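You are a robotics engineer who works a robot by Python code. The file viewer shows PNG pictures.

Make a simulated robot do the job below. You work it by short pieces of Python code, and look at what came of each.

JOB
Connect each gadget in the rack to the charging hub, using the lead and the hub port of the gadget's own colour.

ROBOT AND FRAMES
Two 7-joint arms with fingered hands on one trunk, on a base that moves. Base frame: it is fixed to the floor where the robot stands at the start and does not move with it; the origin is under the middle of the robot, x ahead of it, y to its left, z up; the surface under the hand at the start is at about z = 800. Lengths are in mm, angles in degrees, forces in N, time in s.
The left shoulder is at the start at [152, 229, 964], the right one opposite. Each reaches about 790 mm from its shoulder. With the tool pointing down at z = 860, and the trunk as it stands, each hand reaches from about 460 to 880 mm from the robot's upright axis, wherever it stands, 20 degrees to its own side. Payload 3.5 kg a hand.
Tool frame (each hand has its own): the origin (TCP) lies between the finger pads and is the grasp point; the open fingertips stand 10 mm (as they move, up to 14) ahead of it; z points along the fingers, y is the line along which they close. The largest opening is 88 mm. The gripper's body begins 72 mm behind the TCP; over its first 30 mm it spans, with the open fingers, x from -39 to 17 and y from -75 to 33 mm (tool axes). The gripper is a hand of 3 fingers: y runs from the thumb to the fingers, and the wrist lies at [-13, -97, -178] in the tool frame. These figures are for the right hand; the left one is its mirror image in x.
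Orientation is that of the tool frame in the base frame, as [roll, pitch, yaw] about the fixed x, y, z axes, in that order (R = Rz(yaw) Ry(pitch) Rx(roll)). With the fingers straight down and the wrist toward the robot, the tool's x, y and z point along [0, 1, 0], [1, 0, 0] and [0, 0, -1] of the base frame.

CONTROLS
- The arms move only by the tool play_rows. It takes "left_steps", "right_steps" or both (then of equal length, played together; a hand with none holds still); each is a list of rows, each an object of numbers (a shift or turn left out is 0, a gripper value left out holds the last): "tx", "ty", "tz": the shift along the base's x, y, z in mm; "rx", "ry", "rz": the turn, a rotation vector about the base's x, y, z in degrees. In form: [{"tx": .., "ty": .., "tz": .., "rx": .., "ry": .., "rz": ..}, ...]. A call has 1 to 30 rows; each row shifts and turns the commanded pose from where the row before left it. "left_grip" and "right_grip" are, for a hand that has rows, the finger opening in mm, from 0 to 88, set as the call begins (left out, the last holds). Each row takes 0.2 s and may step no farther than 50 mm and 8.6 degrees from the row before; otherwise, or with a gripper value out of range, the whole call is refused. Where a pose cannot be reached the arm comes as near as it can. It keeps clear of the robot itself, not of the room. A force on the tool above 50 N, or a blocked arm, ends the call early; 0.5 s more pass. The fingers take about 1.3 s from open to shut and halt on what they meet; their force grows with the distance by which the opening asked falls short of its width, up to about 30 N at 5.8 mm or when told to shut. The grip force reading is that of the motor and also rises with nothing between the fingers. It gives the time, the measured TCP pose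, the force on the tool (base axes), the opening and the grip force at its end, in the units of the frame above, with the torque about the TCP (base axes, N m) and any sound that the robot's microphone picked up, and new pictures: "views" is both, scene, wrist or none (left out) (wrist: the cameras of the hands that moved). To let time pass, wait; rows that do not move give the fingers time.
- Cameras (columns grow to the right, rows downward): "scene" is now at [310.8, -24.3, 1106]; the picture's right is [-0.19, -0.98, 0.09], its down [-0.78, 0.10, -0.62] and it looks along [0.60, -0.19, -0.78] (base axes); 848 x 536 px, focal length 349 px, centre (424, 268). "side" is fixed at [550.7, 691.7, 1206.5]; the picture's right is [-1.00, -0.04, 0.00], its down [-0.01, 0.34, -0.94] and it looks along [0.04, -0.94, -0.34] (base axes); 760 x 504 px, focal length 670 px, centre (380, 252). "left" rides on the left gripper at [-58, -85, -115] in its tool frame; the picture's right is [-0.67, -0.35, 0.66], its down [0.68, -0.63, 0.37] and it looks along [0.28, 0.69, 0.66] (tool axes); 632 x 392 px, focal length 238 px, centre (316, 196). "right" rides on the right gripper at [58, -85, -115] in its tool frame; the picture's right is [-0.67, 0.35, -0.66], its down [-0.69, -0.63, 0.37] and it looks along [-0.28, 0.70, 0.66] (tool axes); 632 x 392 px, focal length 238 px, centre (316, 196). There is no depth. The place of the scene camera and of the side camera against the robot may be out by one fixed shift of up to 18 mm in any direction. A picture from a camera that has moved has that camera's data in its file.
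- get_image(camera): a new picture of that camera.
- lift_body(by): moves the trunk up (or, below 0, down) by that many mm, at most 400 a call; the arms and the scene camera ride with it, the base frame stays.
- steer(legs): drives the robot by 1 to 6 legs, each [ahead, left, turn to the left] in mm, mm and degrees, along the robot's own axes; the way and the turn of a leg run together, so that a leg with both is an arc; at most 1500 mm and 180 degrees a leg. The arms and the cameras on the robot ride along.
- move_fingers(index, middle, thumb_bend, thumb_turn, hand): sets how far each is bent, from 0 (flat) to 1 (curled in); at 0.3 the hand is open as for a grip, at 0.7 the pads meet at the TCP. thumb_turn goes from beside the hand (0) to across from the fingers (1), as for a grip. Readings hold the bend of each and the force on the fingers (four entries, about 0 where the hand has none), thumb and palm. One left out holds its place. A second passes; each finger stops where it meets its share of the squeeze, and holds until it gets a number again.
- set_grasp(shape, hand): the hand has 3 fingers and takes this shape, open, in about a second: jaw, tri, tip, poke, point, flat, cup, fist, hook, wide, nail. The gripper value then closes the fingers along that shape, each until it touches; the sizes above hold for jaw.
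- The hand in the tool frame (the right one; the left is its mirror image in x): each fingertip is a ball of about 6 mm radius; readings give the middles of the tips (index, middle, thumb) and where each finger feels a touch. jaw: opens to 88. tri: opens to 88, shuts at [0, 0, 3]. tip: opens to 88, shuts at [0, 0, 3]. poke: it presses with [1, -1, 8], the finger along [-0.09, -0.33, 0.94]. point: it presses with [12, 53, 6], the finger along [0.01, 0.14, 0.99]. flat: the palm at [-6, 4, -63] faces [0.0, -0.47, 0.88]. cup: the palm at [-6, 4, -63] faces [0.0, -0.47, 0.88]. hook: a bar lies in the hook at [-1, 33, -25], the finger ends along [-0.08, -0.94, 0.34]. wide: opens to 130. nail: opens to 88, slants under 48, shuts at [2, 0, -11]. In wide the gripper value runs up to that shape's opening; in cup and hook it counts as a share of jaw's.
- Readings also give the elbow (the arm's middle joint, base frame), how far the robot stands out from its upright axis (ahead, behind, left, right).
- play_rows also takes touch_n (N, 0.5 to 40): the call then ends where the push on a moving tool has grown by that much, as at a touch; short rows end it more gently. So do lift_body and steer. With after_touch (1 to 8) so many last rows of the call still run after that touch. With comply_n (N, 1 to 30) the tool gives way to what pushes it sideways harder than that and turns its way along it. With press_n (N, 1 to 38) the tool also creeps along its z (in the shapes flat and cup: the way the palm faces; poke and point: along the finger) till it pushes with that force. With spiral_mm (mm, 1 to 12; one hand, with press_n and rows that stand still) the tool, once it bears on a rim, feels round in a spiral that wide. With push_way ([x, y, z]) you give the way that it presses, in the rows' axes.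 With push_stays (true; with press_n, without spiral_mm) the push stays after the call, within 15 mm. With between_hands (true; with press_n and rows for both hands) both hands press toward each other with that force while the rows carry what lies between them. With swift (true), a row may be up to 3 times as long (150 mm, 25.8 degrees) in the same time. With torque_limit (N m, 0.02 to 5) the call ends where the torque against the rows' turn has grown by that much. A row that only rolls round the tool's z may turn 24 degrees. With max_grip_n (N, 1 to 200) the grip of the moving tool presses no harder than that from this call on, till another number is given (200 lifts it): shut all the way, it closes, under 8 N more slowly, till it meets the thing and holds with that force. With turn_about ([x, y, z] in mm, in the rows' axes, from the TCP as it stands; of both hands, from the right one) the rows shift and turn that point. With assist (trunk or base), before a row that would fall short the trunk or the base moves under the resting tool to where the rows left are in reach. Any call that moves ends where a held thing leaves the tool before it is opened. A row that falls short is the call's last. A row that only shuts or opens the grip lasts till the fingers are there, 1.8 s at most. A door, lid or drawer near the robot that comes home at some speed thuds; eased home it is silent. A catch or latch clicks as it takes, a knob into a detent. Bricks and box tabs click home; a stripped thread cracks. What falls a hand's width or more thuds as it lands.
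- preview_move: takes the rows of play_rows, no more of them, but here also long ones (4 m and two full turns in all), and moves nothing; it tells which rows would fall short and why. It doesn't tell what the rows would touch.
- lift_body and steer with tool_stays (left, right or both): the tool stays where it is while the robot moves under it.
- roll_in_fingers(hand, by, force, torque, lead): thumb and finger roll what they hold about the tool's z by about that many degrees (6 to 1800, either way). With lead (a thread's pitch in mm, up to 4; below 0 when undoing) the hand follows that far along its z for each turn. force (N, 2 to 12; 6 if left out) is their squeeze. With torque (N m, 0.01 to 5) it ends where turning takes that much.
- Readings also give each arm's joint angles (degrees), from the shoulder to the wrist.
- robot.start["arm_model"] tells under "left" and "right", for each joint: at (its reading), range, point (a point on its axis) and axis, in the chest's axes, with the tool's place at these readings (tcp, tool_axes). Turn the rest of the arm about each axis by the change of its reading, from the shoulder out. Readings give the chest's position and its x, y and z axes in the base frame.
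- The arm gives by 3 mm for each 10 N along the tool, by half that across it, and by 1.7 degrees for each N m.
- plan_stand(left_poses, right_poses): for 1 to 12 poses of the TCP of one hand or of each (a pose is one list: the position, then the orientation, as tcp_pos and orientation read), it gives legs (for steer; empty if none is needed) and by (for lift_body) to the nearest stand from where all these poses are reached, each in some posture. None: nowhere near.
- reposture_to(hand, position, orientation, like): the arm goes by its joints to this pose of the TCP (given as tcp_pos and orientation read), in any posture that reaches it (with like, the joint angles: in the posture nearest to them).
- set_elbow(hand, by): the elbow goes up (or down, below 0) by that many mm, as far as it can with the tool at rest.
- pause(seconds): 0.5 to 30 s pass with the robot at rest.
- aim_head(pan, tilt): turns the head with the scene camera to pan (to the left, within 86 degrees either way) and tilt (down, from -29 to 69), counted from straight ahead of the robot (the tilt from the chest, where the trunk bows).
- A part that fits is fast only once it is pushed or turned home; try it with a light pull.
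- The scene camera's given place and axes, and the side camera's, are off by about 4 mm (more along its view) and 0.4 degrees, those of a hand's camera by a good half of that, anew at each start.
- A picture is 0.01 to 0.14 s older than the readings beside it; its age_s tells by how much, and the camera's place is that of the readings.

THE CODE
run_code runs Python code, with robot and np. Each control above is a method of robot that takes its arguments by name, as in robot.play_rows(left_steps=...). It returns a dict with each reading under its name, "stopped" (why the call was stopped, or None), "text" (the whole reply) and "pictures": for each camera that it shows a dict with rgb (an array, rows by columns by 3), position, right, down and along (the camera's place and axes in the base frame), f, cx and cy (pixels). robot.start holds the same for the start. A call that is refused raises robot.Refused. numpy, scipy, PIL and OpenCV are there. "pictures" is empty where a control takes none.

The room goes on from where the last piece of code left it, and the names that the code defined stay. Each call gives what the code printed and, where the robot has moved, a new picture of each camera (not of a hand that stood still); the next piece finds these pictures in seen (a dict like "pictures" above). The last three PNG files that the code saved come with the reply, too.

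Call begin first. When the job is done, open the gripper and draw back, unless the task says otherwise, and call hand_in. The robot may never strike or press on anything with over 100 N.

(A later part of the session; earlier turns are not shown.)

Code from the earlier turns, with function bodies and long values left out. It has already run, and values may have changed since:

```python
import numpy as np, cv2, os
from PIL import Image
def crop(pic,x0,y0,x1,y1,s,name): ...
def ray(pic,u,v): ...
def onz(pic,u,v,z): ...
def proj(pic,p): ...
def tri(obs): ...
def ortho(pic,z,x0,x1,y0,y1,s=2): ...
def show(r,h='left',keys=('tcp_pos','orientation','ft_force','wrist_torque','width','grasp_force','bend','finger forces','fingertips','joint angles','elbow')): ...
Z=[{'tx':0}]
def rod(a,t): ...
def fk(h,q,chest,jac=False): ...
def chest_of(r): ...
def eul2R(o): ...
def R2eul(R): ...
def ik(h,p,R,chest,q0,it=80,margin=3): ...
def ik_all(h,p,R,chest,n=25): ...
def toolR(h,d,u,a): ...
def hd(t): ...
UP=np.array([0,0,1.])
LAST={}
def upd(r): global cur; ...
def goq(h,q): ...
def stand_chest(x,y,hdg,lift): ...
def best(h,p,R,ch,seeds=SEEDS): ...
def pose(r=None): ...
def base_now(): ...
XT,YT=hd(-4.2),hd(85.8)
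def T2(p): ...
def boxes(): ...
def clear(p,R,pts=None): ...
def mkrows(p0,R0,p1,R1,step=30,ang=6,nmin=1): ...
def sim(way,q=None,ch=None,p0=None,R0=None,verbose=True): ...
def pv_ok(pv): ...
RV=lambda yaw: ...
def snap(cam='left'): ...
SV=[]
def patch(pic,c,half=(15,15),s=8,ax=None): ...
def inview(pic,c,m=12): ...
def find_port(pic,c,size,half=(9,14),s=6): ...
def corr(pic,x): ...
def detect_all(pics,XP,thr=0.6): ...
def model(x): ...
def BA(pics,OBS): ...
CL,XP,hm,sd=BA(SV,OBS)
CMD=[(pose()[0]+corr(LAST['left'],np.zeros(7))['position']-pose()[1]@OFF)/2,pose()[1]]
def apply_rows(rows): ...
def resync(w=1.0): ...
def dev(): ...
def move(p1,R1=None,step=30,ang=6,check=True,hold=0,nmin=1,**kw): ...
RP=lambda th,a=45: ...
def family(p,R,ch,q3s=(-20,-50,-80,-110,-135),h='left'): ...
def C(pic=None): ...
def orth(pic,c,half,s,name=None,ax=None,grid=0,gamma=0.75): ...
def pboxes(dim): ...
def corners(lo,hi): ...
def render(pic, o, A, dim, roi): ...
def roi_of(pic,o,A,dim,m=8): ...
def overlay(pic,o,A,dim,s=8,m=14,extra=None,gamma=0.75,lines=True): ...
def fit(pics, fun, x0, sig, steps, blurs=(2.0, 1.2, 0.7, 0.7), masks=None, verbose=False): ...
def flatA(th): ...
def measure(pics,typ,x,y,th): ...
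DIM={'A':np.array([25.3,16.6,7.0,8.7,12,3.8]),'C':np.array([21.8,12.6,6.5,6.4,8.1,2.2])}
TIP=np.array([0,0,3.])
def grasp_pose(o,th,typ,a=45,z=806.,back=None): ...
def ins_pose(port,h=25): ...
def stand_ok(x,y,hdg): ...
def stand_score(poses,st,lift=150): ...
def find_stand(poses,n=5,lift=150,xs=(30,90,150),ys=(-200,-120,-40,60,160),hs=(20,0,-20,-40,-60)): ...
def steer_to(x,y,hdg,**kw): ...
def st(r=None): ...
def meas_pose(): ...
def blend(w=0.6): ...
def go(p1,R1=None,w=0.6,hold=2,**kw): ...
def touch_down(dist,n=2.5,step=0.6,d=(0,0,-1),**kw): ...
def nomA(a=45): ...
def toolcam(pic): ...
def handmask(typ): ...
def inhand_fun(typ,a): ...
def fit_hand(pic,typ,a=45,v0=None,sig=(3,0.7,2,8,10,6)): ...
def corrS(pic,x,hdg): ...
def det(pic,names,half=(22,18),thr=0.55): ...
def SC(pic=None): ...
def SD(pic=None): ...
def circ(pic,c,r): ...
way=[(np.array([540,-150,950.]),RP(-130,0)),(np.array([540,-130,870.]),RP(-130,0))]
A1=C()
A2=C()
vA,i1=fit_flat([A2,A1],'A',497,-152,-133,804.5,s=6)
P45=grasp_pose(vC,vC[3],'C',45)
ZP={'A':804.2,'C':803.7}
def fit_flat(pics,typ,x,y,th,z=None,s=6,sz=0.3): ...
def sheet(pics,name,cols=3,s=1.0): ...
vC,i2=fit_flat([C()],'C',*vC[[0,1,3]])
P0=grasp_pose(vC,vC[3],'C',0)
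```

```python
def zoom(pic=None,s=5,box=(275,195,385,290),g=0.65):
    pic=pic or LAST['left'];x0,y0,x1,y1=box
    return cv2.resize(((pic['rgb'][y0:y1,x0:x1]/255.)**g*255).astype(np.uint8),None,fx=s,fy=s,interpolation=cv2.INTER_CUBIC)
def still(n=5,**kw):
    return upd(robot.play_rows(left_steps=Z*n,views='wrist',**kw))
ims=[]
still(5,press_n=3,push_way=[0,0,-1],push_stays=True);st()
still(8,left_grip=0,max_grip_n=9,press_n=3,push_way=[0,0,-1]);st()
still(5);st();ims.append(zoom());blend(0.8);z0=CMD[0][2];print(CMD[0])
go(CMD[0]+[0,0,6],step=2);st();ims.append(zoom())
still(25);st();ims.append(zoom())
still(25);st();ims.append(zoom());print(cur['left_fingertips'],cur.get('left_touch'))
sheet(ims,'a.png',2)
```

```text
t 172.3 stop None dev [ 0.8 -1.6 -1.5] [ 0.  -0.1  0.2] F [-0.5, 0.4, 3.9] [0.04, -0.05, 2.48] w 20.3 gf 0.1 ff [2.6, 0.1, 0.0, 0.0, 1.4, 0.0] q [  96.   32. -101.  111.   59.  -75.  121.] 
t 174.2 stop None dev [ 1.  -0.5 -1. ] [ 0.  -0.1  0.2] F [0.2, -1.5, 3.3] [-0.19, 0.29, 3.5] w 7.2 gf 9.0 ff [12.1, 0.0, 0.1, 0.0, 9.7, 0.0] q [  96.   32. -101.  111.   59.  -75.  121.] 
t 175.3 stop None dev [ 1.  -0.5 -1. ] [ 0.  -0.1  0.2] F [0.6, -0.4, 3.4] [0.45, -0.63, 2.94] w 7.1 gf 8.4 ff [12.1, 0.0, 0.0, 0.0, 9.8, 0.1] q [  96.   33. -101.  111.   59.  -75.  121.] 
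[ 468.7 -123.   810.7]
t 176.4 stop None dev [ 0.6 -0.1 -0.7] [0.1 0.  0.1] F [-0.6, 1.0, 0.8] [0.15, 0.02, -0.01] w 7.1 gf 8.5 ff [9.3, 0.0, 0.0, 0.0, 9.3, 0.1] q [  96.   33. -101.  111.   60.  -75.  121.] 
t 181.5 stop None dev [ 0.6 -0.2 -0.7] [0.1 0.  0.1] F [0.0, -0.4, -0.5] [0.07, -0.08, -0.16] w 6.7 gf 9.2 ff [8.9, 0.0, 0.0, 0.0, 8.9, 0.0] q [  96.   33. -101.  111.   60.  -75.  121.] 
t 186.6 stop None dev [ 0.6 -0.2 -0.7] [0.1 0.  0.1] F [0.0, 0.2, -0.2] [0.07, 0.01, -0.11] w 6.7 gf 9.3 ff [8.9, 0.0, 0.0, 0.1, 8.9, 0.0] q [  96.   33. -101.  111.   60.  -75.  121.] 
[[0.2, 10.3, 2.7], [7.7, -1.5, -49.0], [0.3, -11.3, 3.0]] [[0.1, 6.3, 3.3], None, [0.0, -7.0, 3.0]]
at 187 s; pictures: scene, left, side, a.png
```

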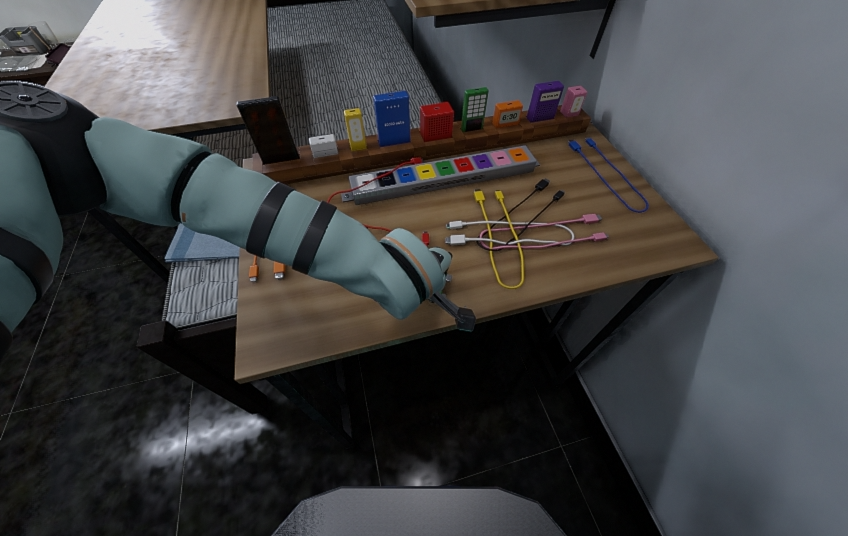

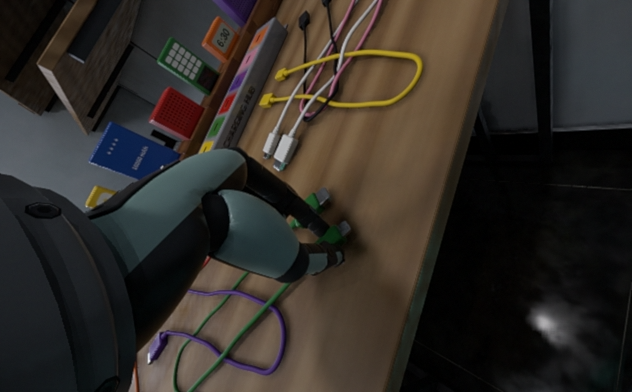

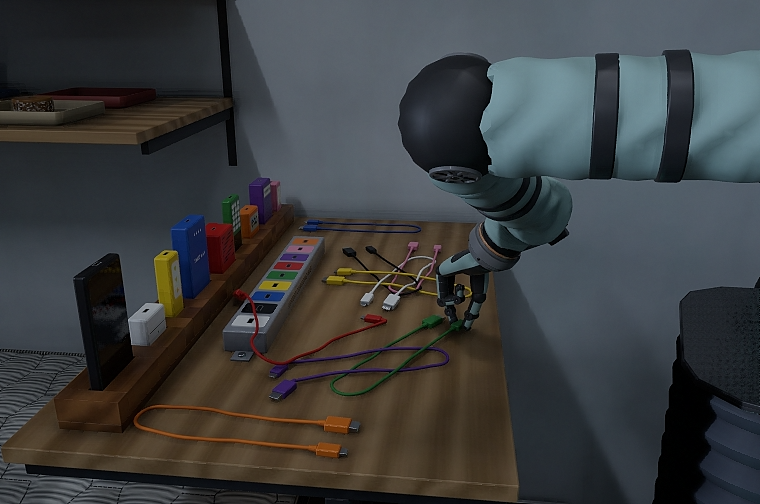

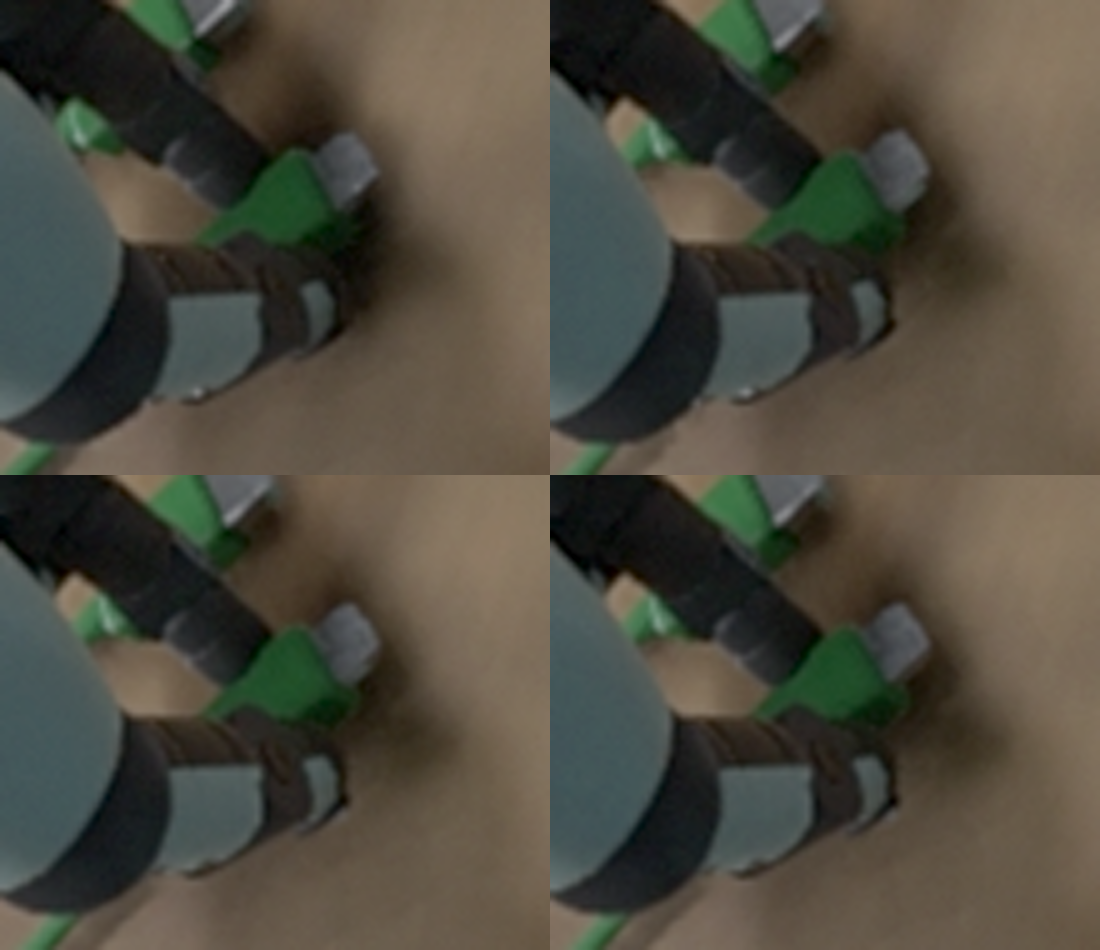

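```python
def caps(typ):
    g=11.0 if typ=='C' else 13.0
    k=(g-13.5)
    return [([0,-g,2.3],[0,-23-k*0.8,-15.5],6.8),([0,-23-k*0.8,-15.5],[0,-30-k*.5,-42],8.6),([0,-30-k*.5,-48],[-4,-35,-72],14),
            ([-0.5,g,3],[-1,24+k*0.8,-9],6.2),([-1,24+k*0.8,-9],[-3,36+k*.6,-30],7),([-3,36,-30],[-6,24,-75],9.5),
            ([8,24,-30],[8,0,-29],7.5),([8,0,-29],[7,-2,-48],6.5),([8,24,-30],[12,22,-75],9.5),
            ([5,15,-80],[12,-45,-110],24),([12,-55,-122],[13,-97,-178],42),([-58,-85,-115],[-20,-70,-130],20)]
def occ_mask(pic,p,R,typ,c,own=False):
    m=np.ones(pic['rgb'].shape[:2],np.uint8);dc=np.linalg.norm(c-pic['position'])
    for j,(a,b,rad) in enumerate(caps(typ)):
        if own and j>=9: continue
        for t in np.linspace(0,1,8):
            q=p+R@(np.array(a)*(1-t)+np.array(b)*t);dq=np.linalg.norm(q-pic['position'])
            if dq<dc+2 and (q-pic['position'])@pic['along']>30:
                uv=proj(pic,circ(pic,q,rad*1.02+0.3))
                cv2.fillConvexPoly(m,np.round((uv-0.5)*16).astype(np.int32),0,cv2.LINE_8,4)
    return m
def worldcam(pic,p,R):
    q=toolcam(pic);q.update(position=p+R@q['position'],right=R@q['right'],down=R@q['down'],along=R@q['along']);return q
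def fit_hand(typ,a,v0=None,sig=(3,0.8,2.5,10,12,6),cams=('scene','side'),fresh=True,blurs=(2.5,1.5,0.9,0.7),name='a.png'):
    p,R=CMD;f0=inhand_fun(typ,a);v0=np.r_[0,0,-1.5,0,0,0] if v0 is None else np.array(v0,float)
    pics=[worldcam(snap(),p,R)]
    for c in cams: pics.append(SC(snap('scene')) if c=='scene' else SD(snap('side')))
    def fun(v,i):
        o,A,dim=f0(v[:6]);return p+R@o+(v[6:9] if i else 0),R@A,dim
    x0=np.r_[v0,0,0,0];c=fun(x0,0)[0]-R@f0(v0)[1][:,0]*10
    masks=[occ_mask(q,p,R,typ,c,i==0) for i,q in enumerate(pics)]
    v,sd=fit(pics,fun,x0,np.r_[sig,0.6,0.6,0.6],[.3,.3,.3,1.5,1.5,1.5,.3,.3,.3],masks=masks,blurs=blurs)
    o,A,dim=f0(v[:6]);print('in hand d,w,u,roll,pitch,yaw',v[:6],'sd',sd[:6],'shift',v[6:],'tip',o+A[:,0]*dim[3])
    ims=[]
    for i,q in enumerate(pics):
        roi=roi_of(q,*fun(v,i),10);s=int(520/max(roi[2]-roi[0],roi[3]-roi[1]))
        im=overlay(q,*fun(v,i),s=s,m=10,gamma=0.65);mk=cv2.resize(masks[i][roi[1]:roi[3],roi[0]:roi[2]],None,fx=s,fy=s,interpolation=cv2.INTER_NEAREST)
        cont,_=cv2.findContours(1-mk,cv2.RETR_LIST,cv2.CHAIN_APPROX_SIMPLE);cv2.drawContours(im,cont,-1,(90,90,0),1);ims.append(im)
    if name: sheet(ims,name,3)
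    return dict(o=o,A=A,v=v[:6],typ=typ,a=a,ims=ims)
IH=fit_hand('C',0,cams=('side',))
```

```text
in hand d,w,u,roll,pitch,yaw [ 0.5 -0.2 -2.8 -5.5 -0.2  1.2] sd [0.3 0.3 0.4 1.2 1.2 1. ] shift [ 0.4 -0.2  0.2] tip [-17.8   0.1   5.8]
at 187 s; pictures: a.png
```

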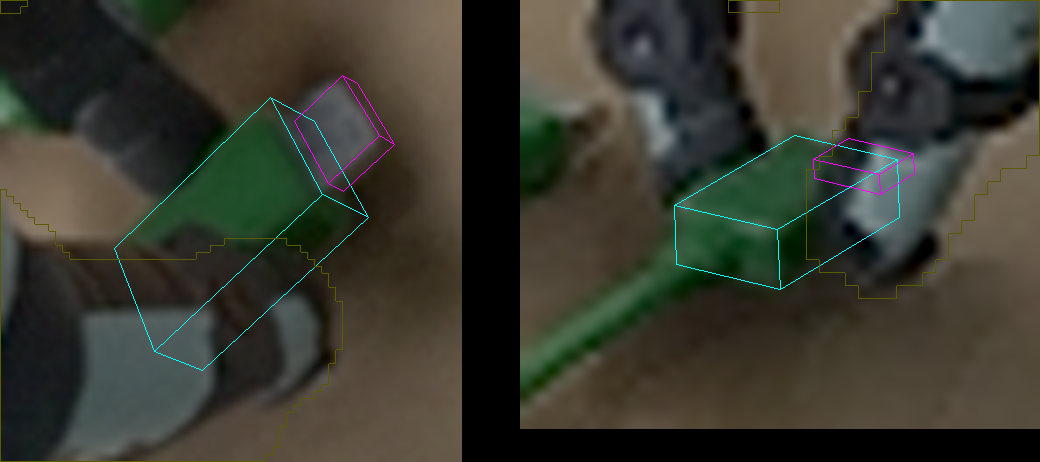

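```python
th=vC[3]
g0=CMD[0]+CMD[1]@TIP;g0[2]=z0-3
def at_pinch(g,R): return np.array(g)-R@TIP,R
print(sim([at_pinch(g0+[0,0,2],RP(th,a)) for a in (0,25,50)]))
ims=[]
go(*at_pinch(g0+[0,0,2],RP(th,0)),step=1,w=0);st()
for a in (15,30,50):
    go(*at_pinch(g0+[0,0,2],RP(th,a)),ang=2.5,w=0);st();ims.append(zoom())
go(CMD[0]+[0,0,6],step=2,w=0.3);st();ims.append(zoom())
sheet(ims,'b.png',2)
IH=fit_hand('C',40,cams=('side','scene'))
```

```text
[ 469.1 -123.3  812.7] q [  96.   33. -101.  110.   59.  -74.  120.] err 0.1 elb [ 501.  183. 1123.] (15.7, 'table', 'h12')
   [ 469.9 -122.3  812.4] q [ 84.  45. -94. 111.  42. -46. 116.] err 0.1 elb [ 503.  263. 1085.] (14.3, 'table', 'h12')
   [ 470.6 -121.5  811.6] q [ 69.  49. -86. 105.  29. -15. 112.] err 0.1 elb [ 483.  314. 1032.] (10.3, 'table', 'h12')
(array([ 68.6,  49.4, -85.7, 105. ,  28.8, -14.9, 112.4]), np.float64(0.08396733166123889), (10.3, 'table', 'h12'))
t 187.9 stop None dev [-0.4  0.5 -0.6] [ 0.1 -0.1 -0.2] F [0.9, 0.0, -0.5] [0.04, -0.11, -0.65] w 6.7 gf 8.9 ff [8.9, 0.0, 0.0, 0.0, 8.9, 0.0] q [  96.   33. -101.  111.   59.  -75.  120.] 
t 189.9 stop None dev [-0.8 -1.1 -1. ] [-0.4  0.1 -0.2] F [-0.9, -0.9, 1.0] [0.31, 0.11, -0.01] w 6.7 gf 8.8 ff [9.2, 0.0, 0.0, 0.0, 9.2, 0.0] q [ 88.  41. -96. 113.  48. -59. 118.] 
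t 192.2 stop None dev [ 0.  -2.2 -1.2] [-0.3 -0.1 -0.1] F [0.4, 0.6, 1.6] [-0.04, 0.01, 0.79] w 6.8 gf 9.1 ff [9.3, 0.0, 0.1, 0.0, 9.4, 0.0] q [ 80.  46. -92. 112.  38. -41. 116.] 
t 194.8 stop None dev [-0.2  2.1 -2.5] [-0.6  0.  -0.3] F [-0.6, -0.4, 1.8] [0.24, -0.64, 2.18] w 6.8 gf 9.0 ff [9.7, 0.0, 0.0, 0.0, 9.3, 0.0] q [ 67.  50. -84. 106.  29. -15. 112.] 
t 195.9 stop None dev [ 0.6 -0.4 -1.2] [-0.5 -0.  -0. ] F [1.1, -0.4, 0.1] [0.16, -0.03, 0.37] w 6.8 gf 8.8 ff [9.1, 0.0, 0.1, 0.0, 9.3, 0.1] q [ 68.  50. -84. 106.  29. -16. 112.] 
numpy/_core/fromnumeric.py:3860: RuntimeWarning: Mean of empty slice.
  return _methods._mean(a, axis=axis, dtype=dtype,
numpy/_core/_methods.py:144: RuntimeWarning: invalid value encountered in scalar divide
  ret = ret.dtype.type(ret / rcount)
in hand d,w,u,roll,pitch,yaw [  0.2   0.   -3.   -6.5 -12.7  -0.6] sd [0.2 0.4 0.6 2.3 1.6 1.3] shift [-0.7  0.3 -0.5] tip [-13.6   0.1  13.3]
at 196 s; pictures: scene, left, side, b.png, a.png
```

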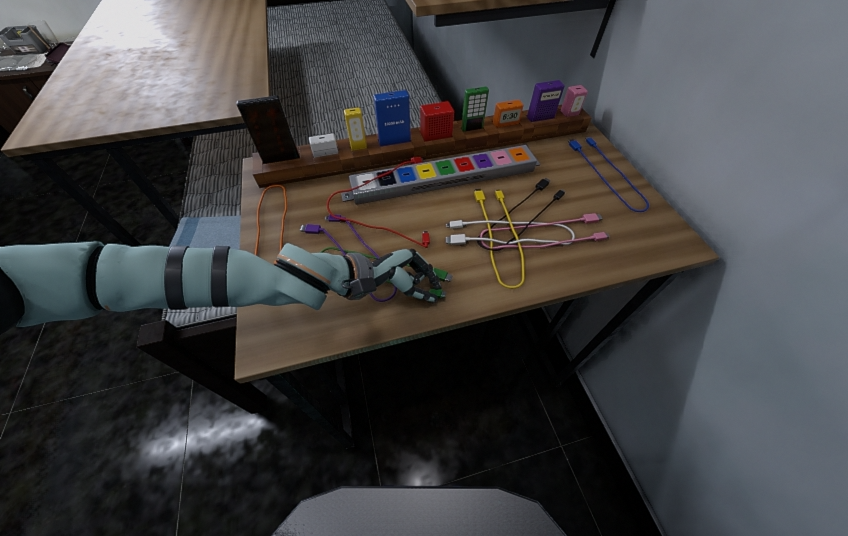

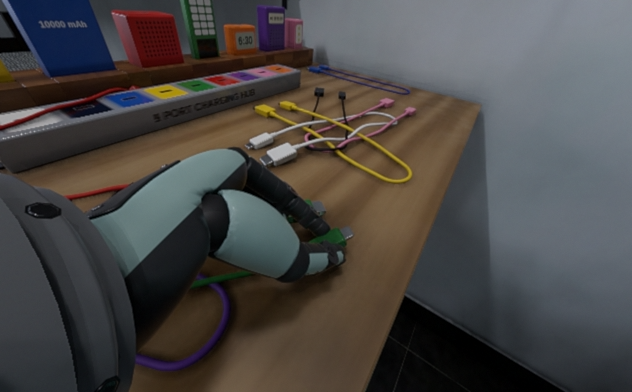

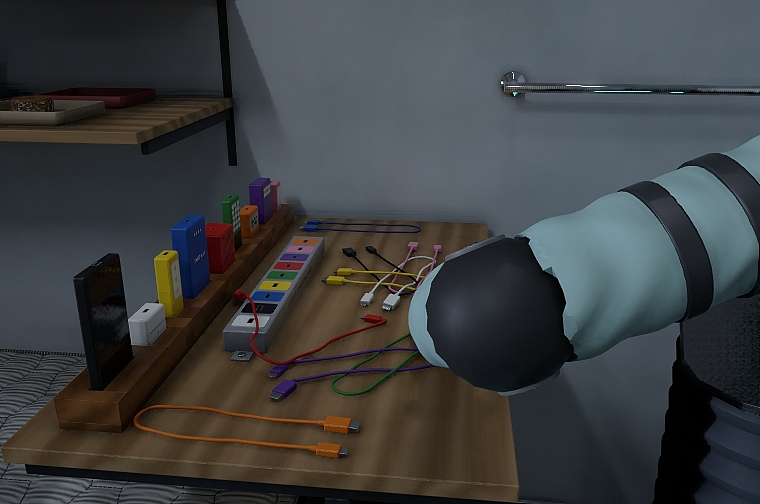

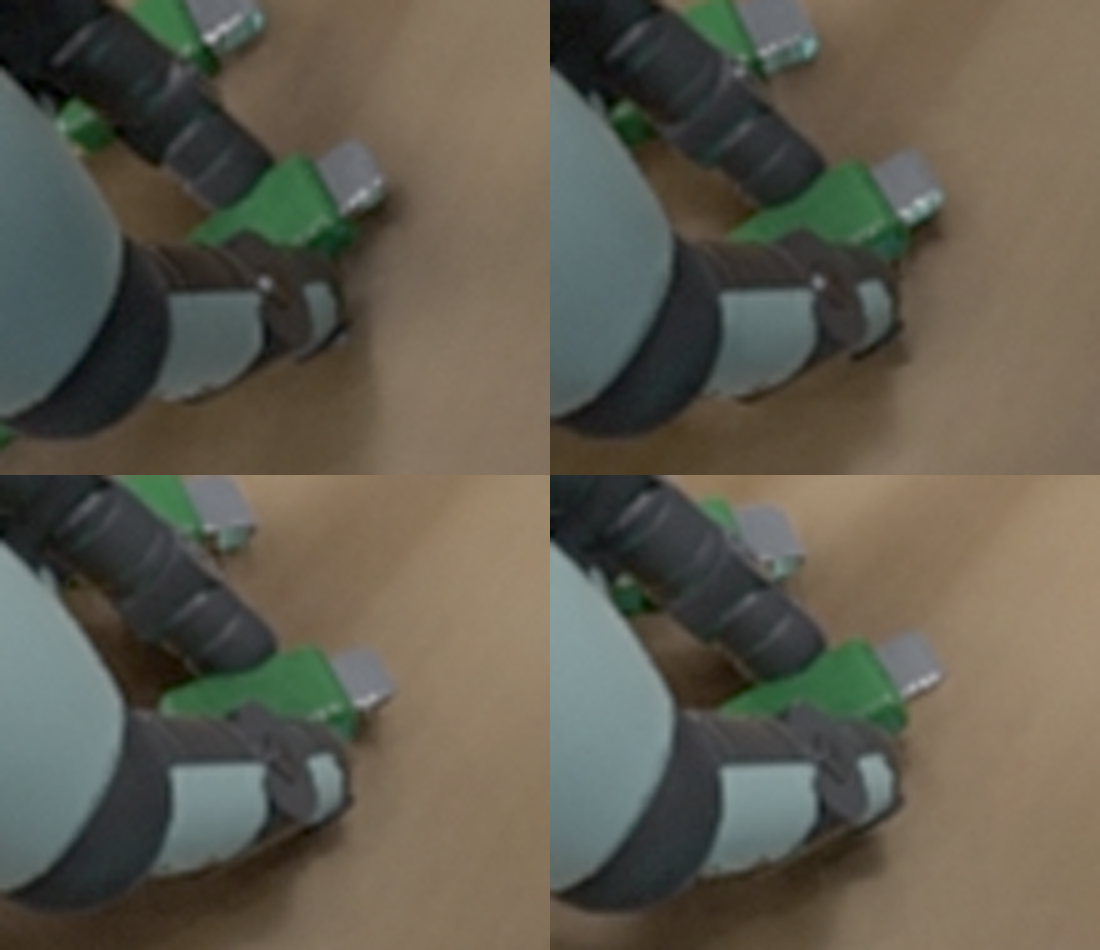

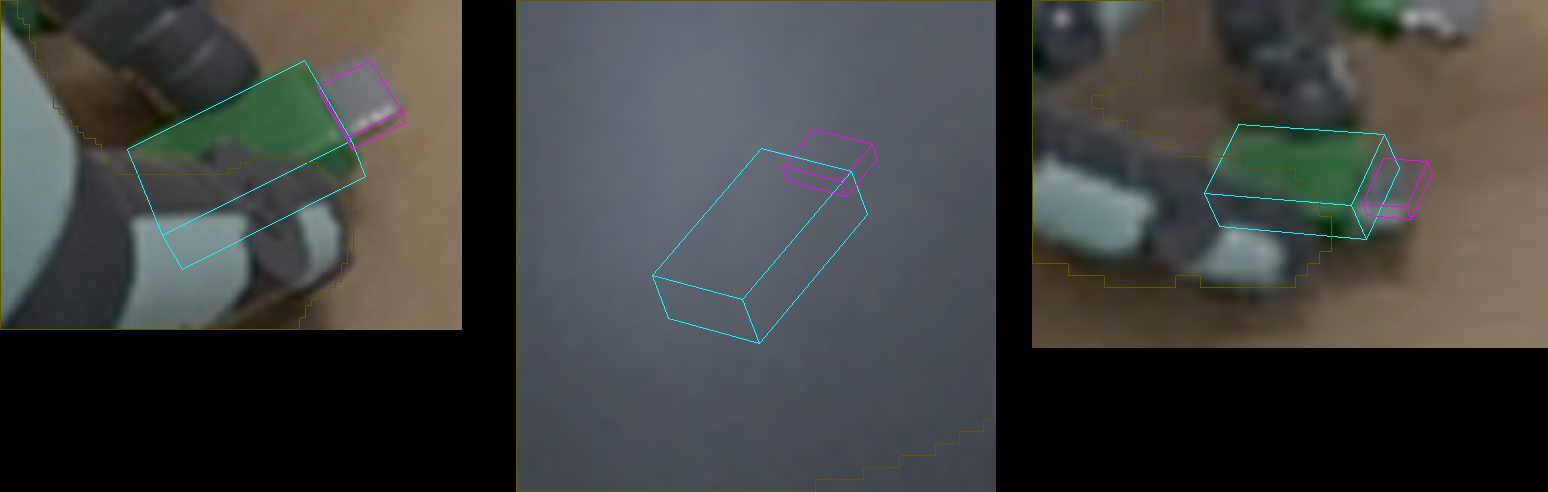

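```python
go(*at_pinch(g0+[0,0,3],RP(th,35)),step=2,ang=3,w=0.3);st()
still(6,left_grip=24);st()
go(*at_pinch(g0-hd(th)*35+[0,0,45],RP(th,45)),step=15,w=0.7)
vC,i2=fit_flat([C()],'C',*vC[[0,1,3]]);print(vC)
def pick(v,typ,a=45,force=9,press=4,opening=None,flip=False,back=None,lift=6,zc=807.5):
    th=v[3];g=np.array([v[0],v[1],zc])-hd(th)*(DIM[typ][0]/2+0.5 if back is None else back)
    R=RP(th+(180 if flip else 0),a)
    go(*at_pinch(g+[0,0,20],R),left_grip=opening or DIM[typ][1]+11)
    go(*at_pinch(g+[0,0,4],R),step=6,w=0.4)
    go(*at_pinch(g+[0,0,3],R),w=0.3)
    r=touch_down(8,n=2,step=0.5)
    still(6,press_n=press,push_way=[0,0,-1],push_stays=True);print('down',meas_pose()[0],cur['left_finger forces'])
    still(8,left_grip=0,max_grip_n=force,press_n=press,push_way=[0,0,-1]);still(4);st();blend(0.7)
    go(CMD[0]+[0,0,lift],step=2,w=0.5);st()
pick(vC,'C');ims=[zoom()]
for k in range(3):
    still(25);st();ims.append(zoom())
sheet(ims+i2,'b.png',3)
IH=fit_hand('C',45,cams=('scene',),v0=[0,0,-3,0,0,0],sig=(2,0.8,2,6,5,4))
```

```text
t 197.6 stop None dev [-0.5  0.1 -0.2] [-0.3  0.1 -0.2] F [0.0, -0.6, 0.8] [0.02, 0.11, -0.05] w 6.7 gf 8.6 ff [9.0, 0.0, 0.0, 0.1, 8.8, 0.0] q [ 77.  48. -91. 111.  36. -34. 115.] 
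t 200.0 stop None dev [-0.4 -0.  -0.2] [-0.3  0.1 -0.2] F [0.0, -0.5, -0.5] [-0.03, 0.07, 0.09] w 24.0 gf 0.1 ff [0.1, 0.1, 0.0, 0.1, 0.0, 0.0] q [ 77.  48. -91. 111.  36. -34. 115.] 
[ 462.4 -133.3  803.7 -125.1]
down [ 468.6 -120.7  809.7] [2.3, 0.0, 0.0, 0.1, 2.9, 0.0]
t 210.3 stop None dev [-1.5  1.6 -1.7] [-0.1  0.2  0.4] F [0.9, -0.2, 3.4] [0.07, -0.17, 3.6] w 5.6 gf 8.9 ff [12.1, 0.0, 0.0, 0.0, 10.6, 0.1] q [ 66.  49. -82. 110.  29. -29. 118.] 
t 211.4 stop None dev [ 1.   0.8 -0.5] [0.1 0.1 0.1] F [-0.3, 0.3, 0.2] [-0.24, 0.07, -0.1] w 6.5 gf 3.8 ff [4.7, 0.1, 0.0, 0.1, 4.8, 0.0] q [ 67.  50. -82. 111.  30. -30. 118.] 
t 216.5 stop None dev [ 1.1  0.9 -0.7] [0.1 0.1 0.1] F [-0.3, -0.4, -0.9] [0.09, -0.1, 0.01] w 7.3 gf 3.8 ff [4.5, 0.1, 0.1, 0.0, 4.5, 0.0] q [ 67.  50. -82. 111.  30. -30. 118.] 
t 221.6 stop None dev [ 1.1  0.9 -0.7] [0.1 0.1 0.1] F [-0.4, -0.6, -0.5] [-0.01, 0.05, -0.11] w 7.9 gf 4.0 ff [4.6, 0.1, 0.0, 0.0, 4.6, 0.0] q [ 67.  50. -82. 111.  30. -30. 118.] 
t 226.7 stop None dev [ 1.1  0.9 -0.7] [0.1 0.1 0.1] F [-0.6, 0.5, 0.1] [-0.19, -0.02, 0.12] w 6.5 gf 4.8 ff [4.7, 0.1, 0.1, 0.1, 4.7, 0.0] q [ 67.  50. -82. 111.  30. -30. 118.] 
in hand d,w,u,roll,pitch,yaw [-0.1 -1.  -3.  -4.5  2.4 -3.3] sd [0.2 0.3 0.5 1.8 1.3 1. ] shift [-0.9  1.  -0.6] tip [-9.5 -2.  17.7]
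at 227 s; pictures: scene, left, side, b.png, a.png
```

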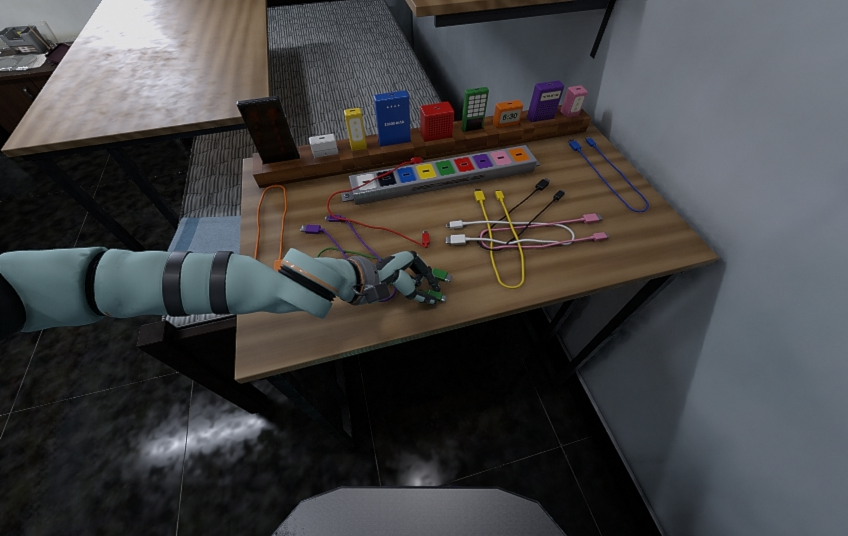

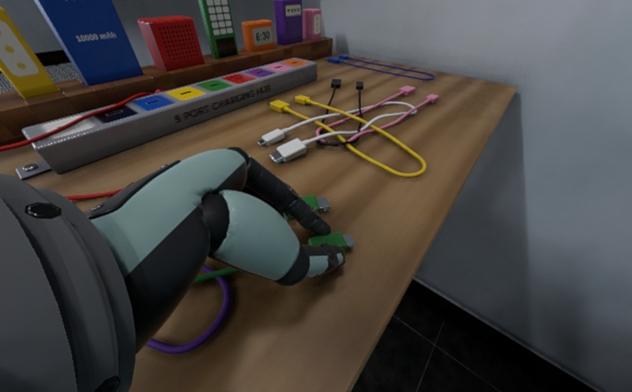

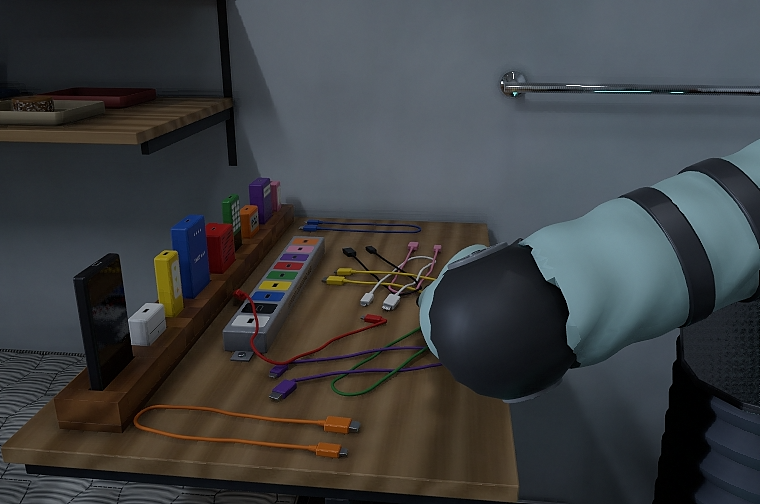

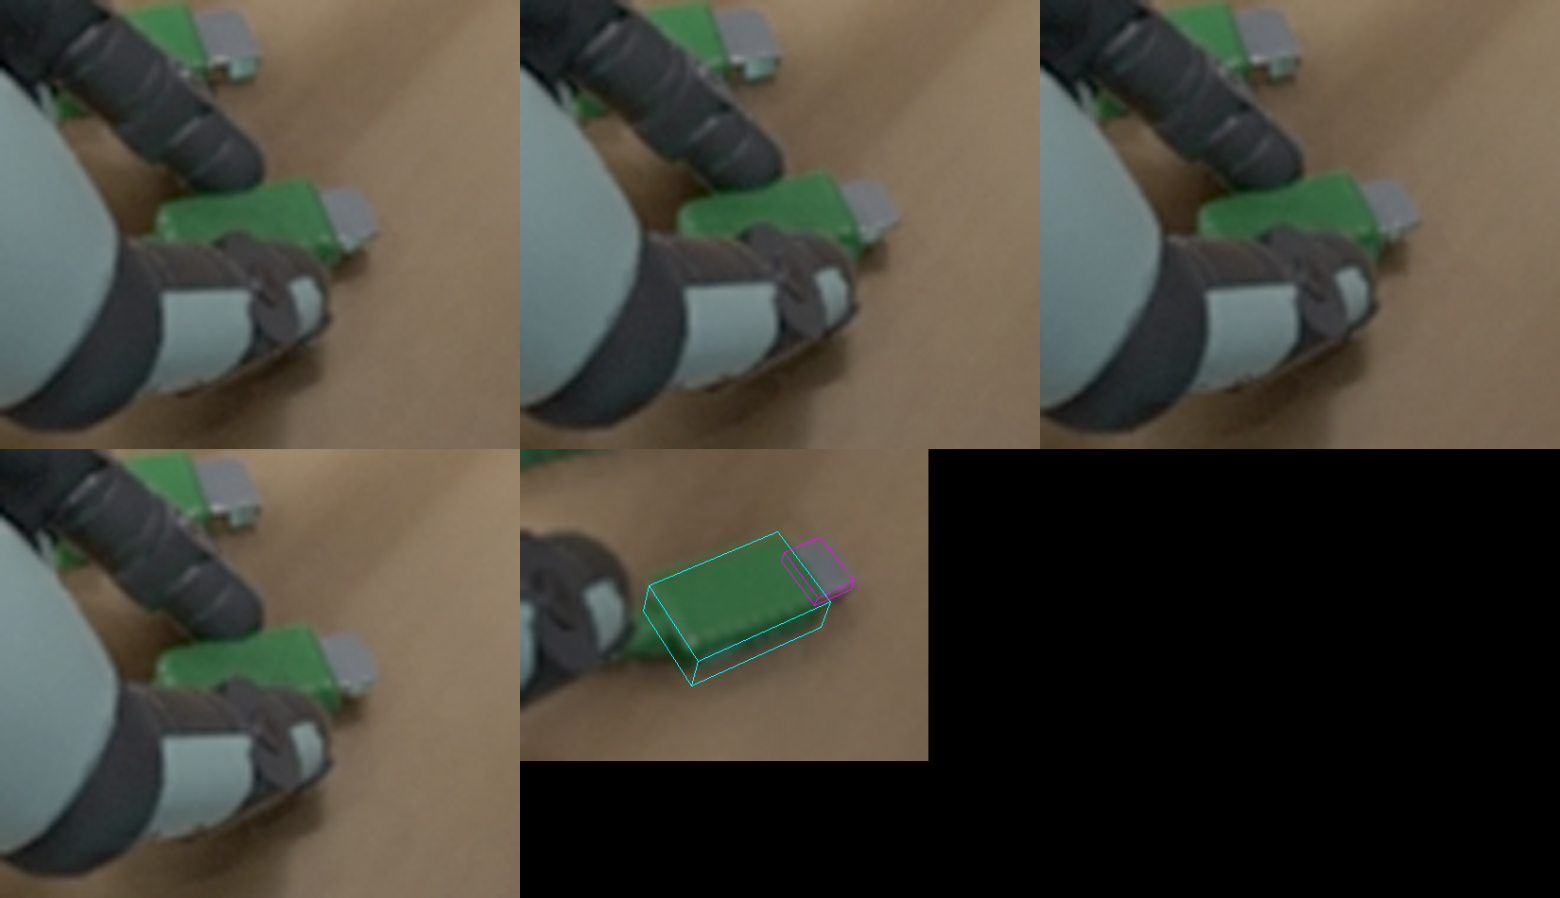

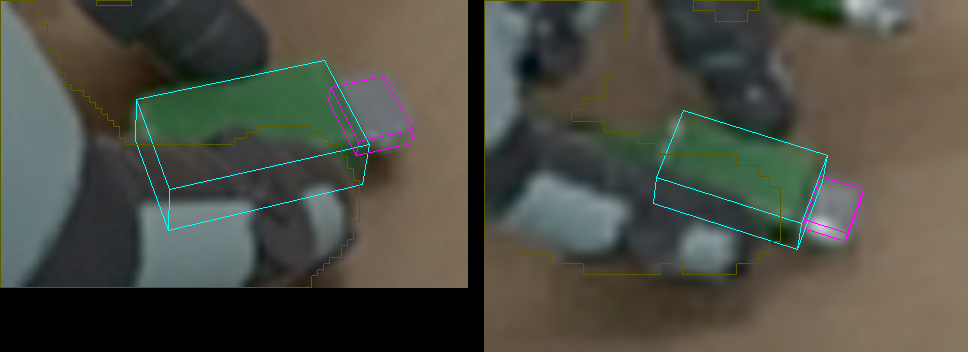

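```python
c=XP['hyellow']
ims=[]
for pic in (SV[3],SV[4],SV[7],SV[10]):
    im,W=patch(C(pic),c,(40,45),8)
    for dx in (-30,-25,25,30): cv2.line(im,(0,int((40-dx)*8)),(60,int((40-dx)*8)),(0,255,255),1)
    ims.append(im)
sheet(ims,'a.png',2)
print(T2(c))
im,W=patch(C(SV[2]),XP['hwhite'],(45,60),8);Image.fromarray(im).save('b.png')
```

```text
[ 742.3 -148.   830.8]
at 227 s; pictures: a.png, b.png
```

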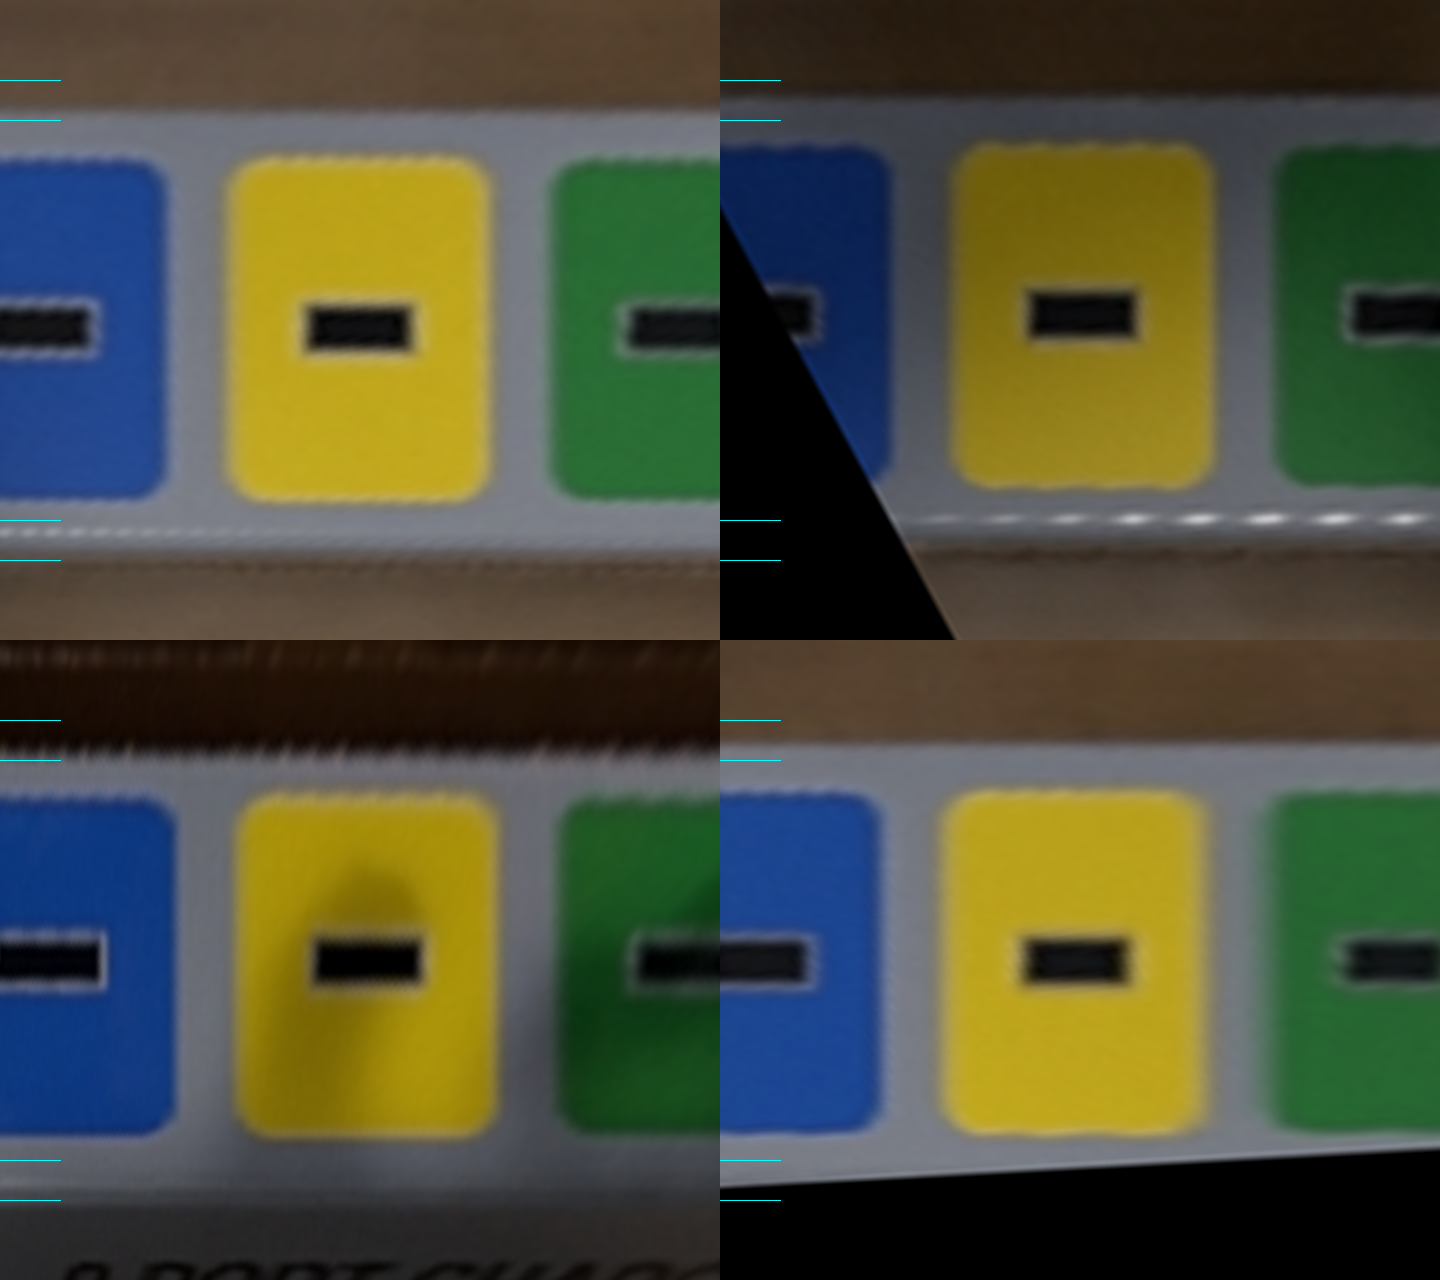

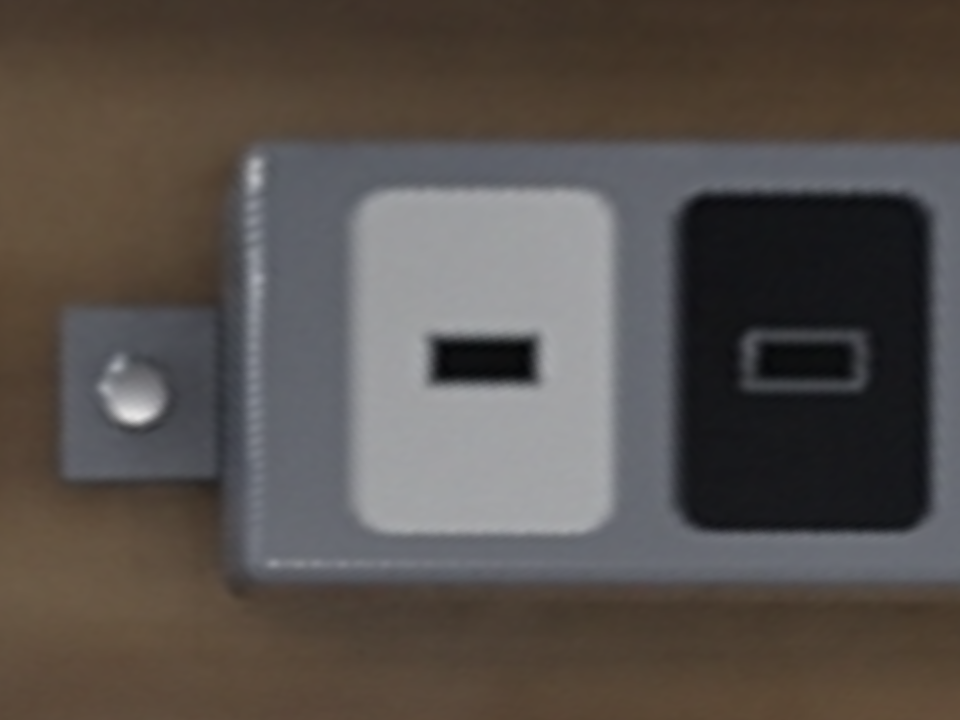

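```python
def RR(rho=28,a=45): 
    r_=np.radians(rho);u=np.cos(r_)*UP-np.sin(r_)*XT
    return toolR('left',-YT,u,a),u
def edge_pt(yT): return XT*714.3+YT*yT+UP*830.3
Rr,u_=RR()
pe=at_pinch(edge_pt(-130)+u_*5,Rr)
print(pe[0],clear(*pe))
print(find_stand([pe,(CMD[0]+[0,0,50],CMD[1])]))
print(find_stand([pe,ins_pose(XP['ggreen'])]))
print(find_stand([pe,ins_pose(XP['hgreen'])]))
```

```text
[ 699.7 -179.6  836.6] (8.4, 'hub', 'h10')
[(44, (30, 160, -40)), (34, (30, -40, -20)), (34, (30, 60, -20)), (34, (90, 60, -20)), (31, (90, -120, 0))]
[(45, (90, -40, -40)), (38, (90, -120, -20)), (35, (30, -120, -40)), (35, (90, -120, -40)), (35, (150, -40, -20))]
[(49, (90, -40, -20)), (46, (150, -40, -20)), (45, (90, -40, -40)), (43, (30, -40, -40)), (42, (90, -120, -20))]
at 227 s; pictures: none, as the robot has not moved
```

```python
way=[(CMD[0]+[10,0,20],CMD[1]),at_pinch([620,-170,840],RP(-105,45)),at_pinch(edge_pt(-130)+u_*18,Rr)]
print(sim(way))
ims=[]
for w_ in way:
    r=go(*w_,step=10,ang=3);st();ims.append(zoom())
    if r['stopped']: break
sheet(ims,'b.png',3)
```

```text
[ 478.9 -121.1  835.9] q [ 71.  51. -83. 111.  34. -29. 117.] err 0.0 elb [ 489.  316. 1047.] (35.4, 'table', 'h12')
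   [ 620.5 -168.   842.1] q [ 76.  40. -80.  85.  40. -33. 123.] err 0.0 elb [ 496.  253. 1045.] (35.4, 'table', 'h12')
   [ 693.6 -179.2  848.1] q [ 61.  27. -61.  73. -11. -39. 135.] err 0.1 elb [458. 227. 961.] (20.7, 'hub', 'h12')
(array([ 61.3,  27.3, -60.9,  72.7, -11.3, -38.5, 135.3]), np.float64(0.08880308097933581), (20.7, 'hub', 'h12'))
t 227.8 stop None dev [-0.1  0.9 -1. ] [0.  0.1 0. ] F [0.3, -0.5, 0.0] [0.3, 0.32, 0.06] w 6.5 gf 3.7 ff [4.7, 0.1, 0.0, 0.0, 4.5, 0.0] q [ 70.  51. -83. 112.  34. -29. 117.] 
t 231.3 stop None dev [0.3 1.2 1. ] [-0.2 -0.1 -0.1] F [-1.0, -0.3, 0.2] [0.31, -0.37, -0.24] w 7.7 gf 4.0 ff [4.3, 0.0, 0.0, 0.1, 4.4, 0.1] q [ 76.  41. -79.  86.  40. -33. 123.] 
t 234.6 stop None dev [ 0.7  0.3 -1.1] [ 0.  -0.2 -0.1] F [-0.5, 0.1, -0.4] [-0.05, 0.0, -0.19] w 7.7 gf 3.8 ff [4.2, 0.0, 0.0, 0.0, 4.6, 0.0] q [ 60.  27. -60.  73. -12. -39. 134.]
at 235 s; pictures: scene, left, side, b.png
```

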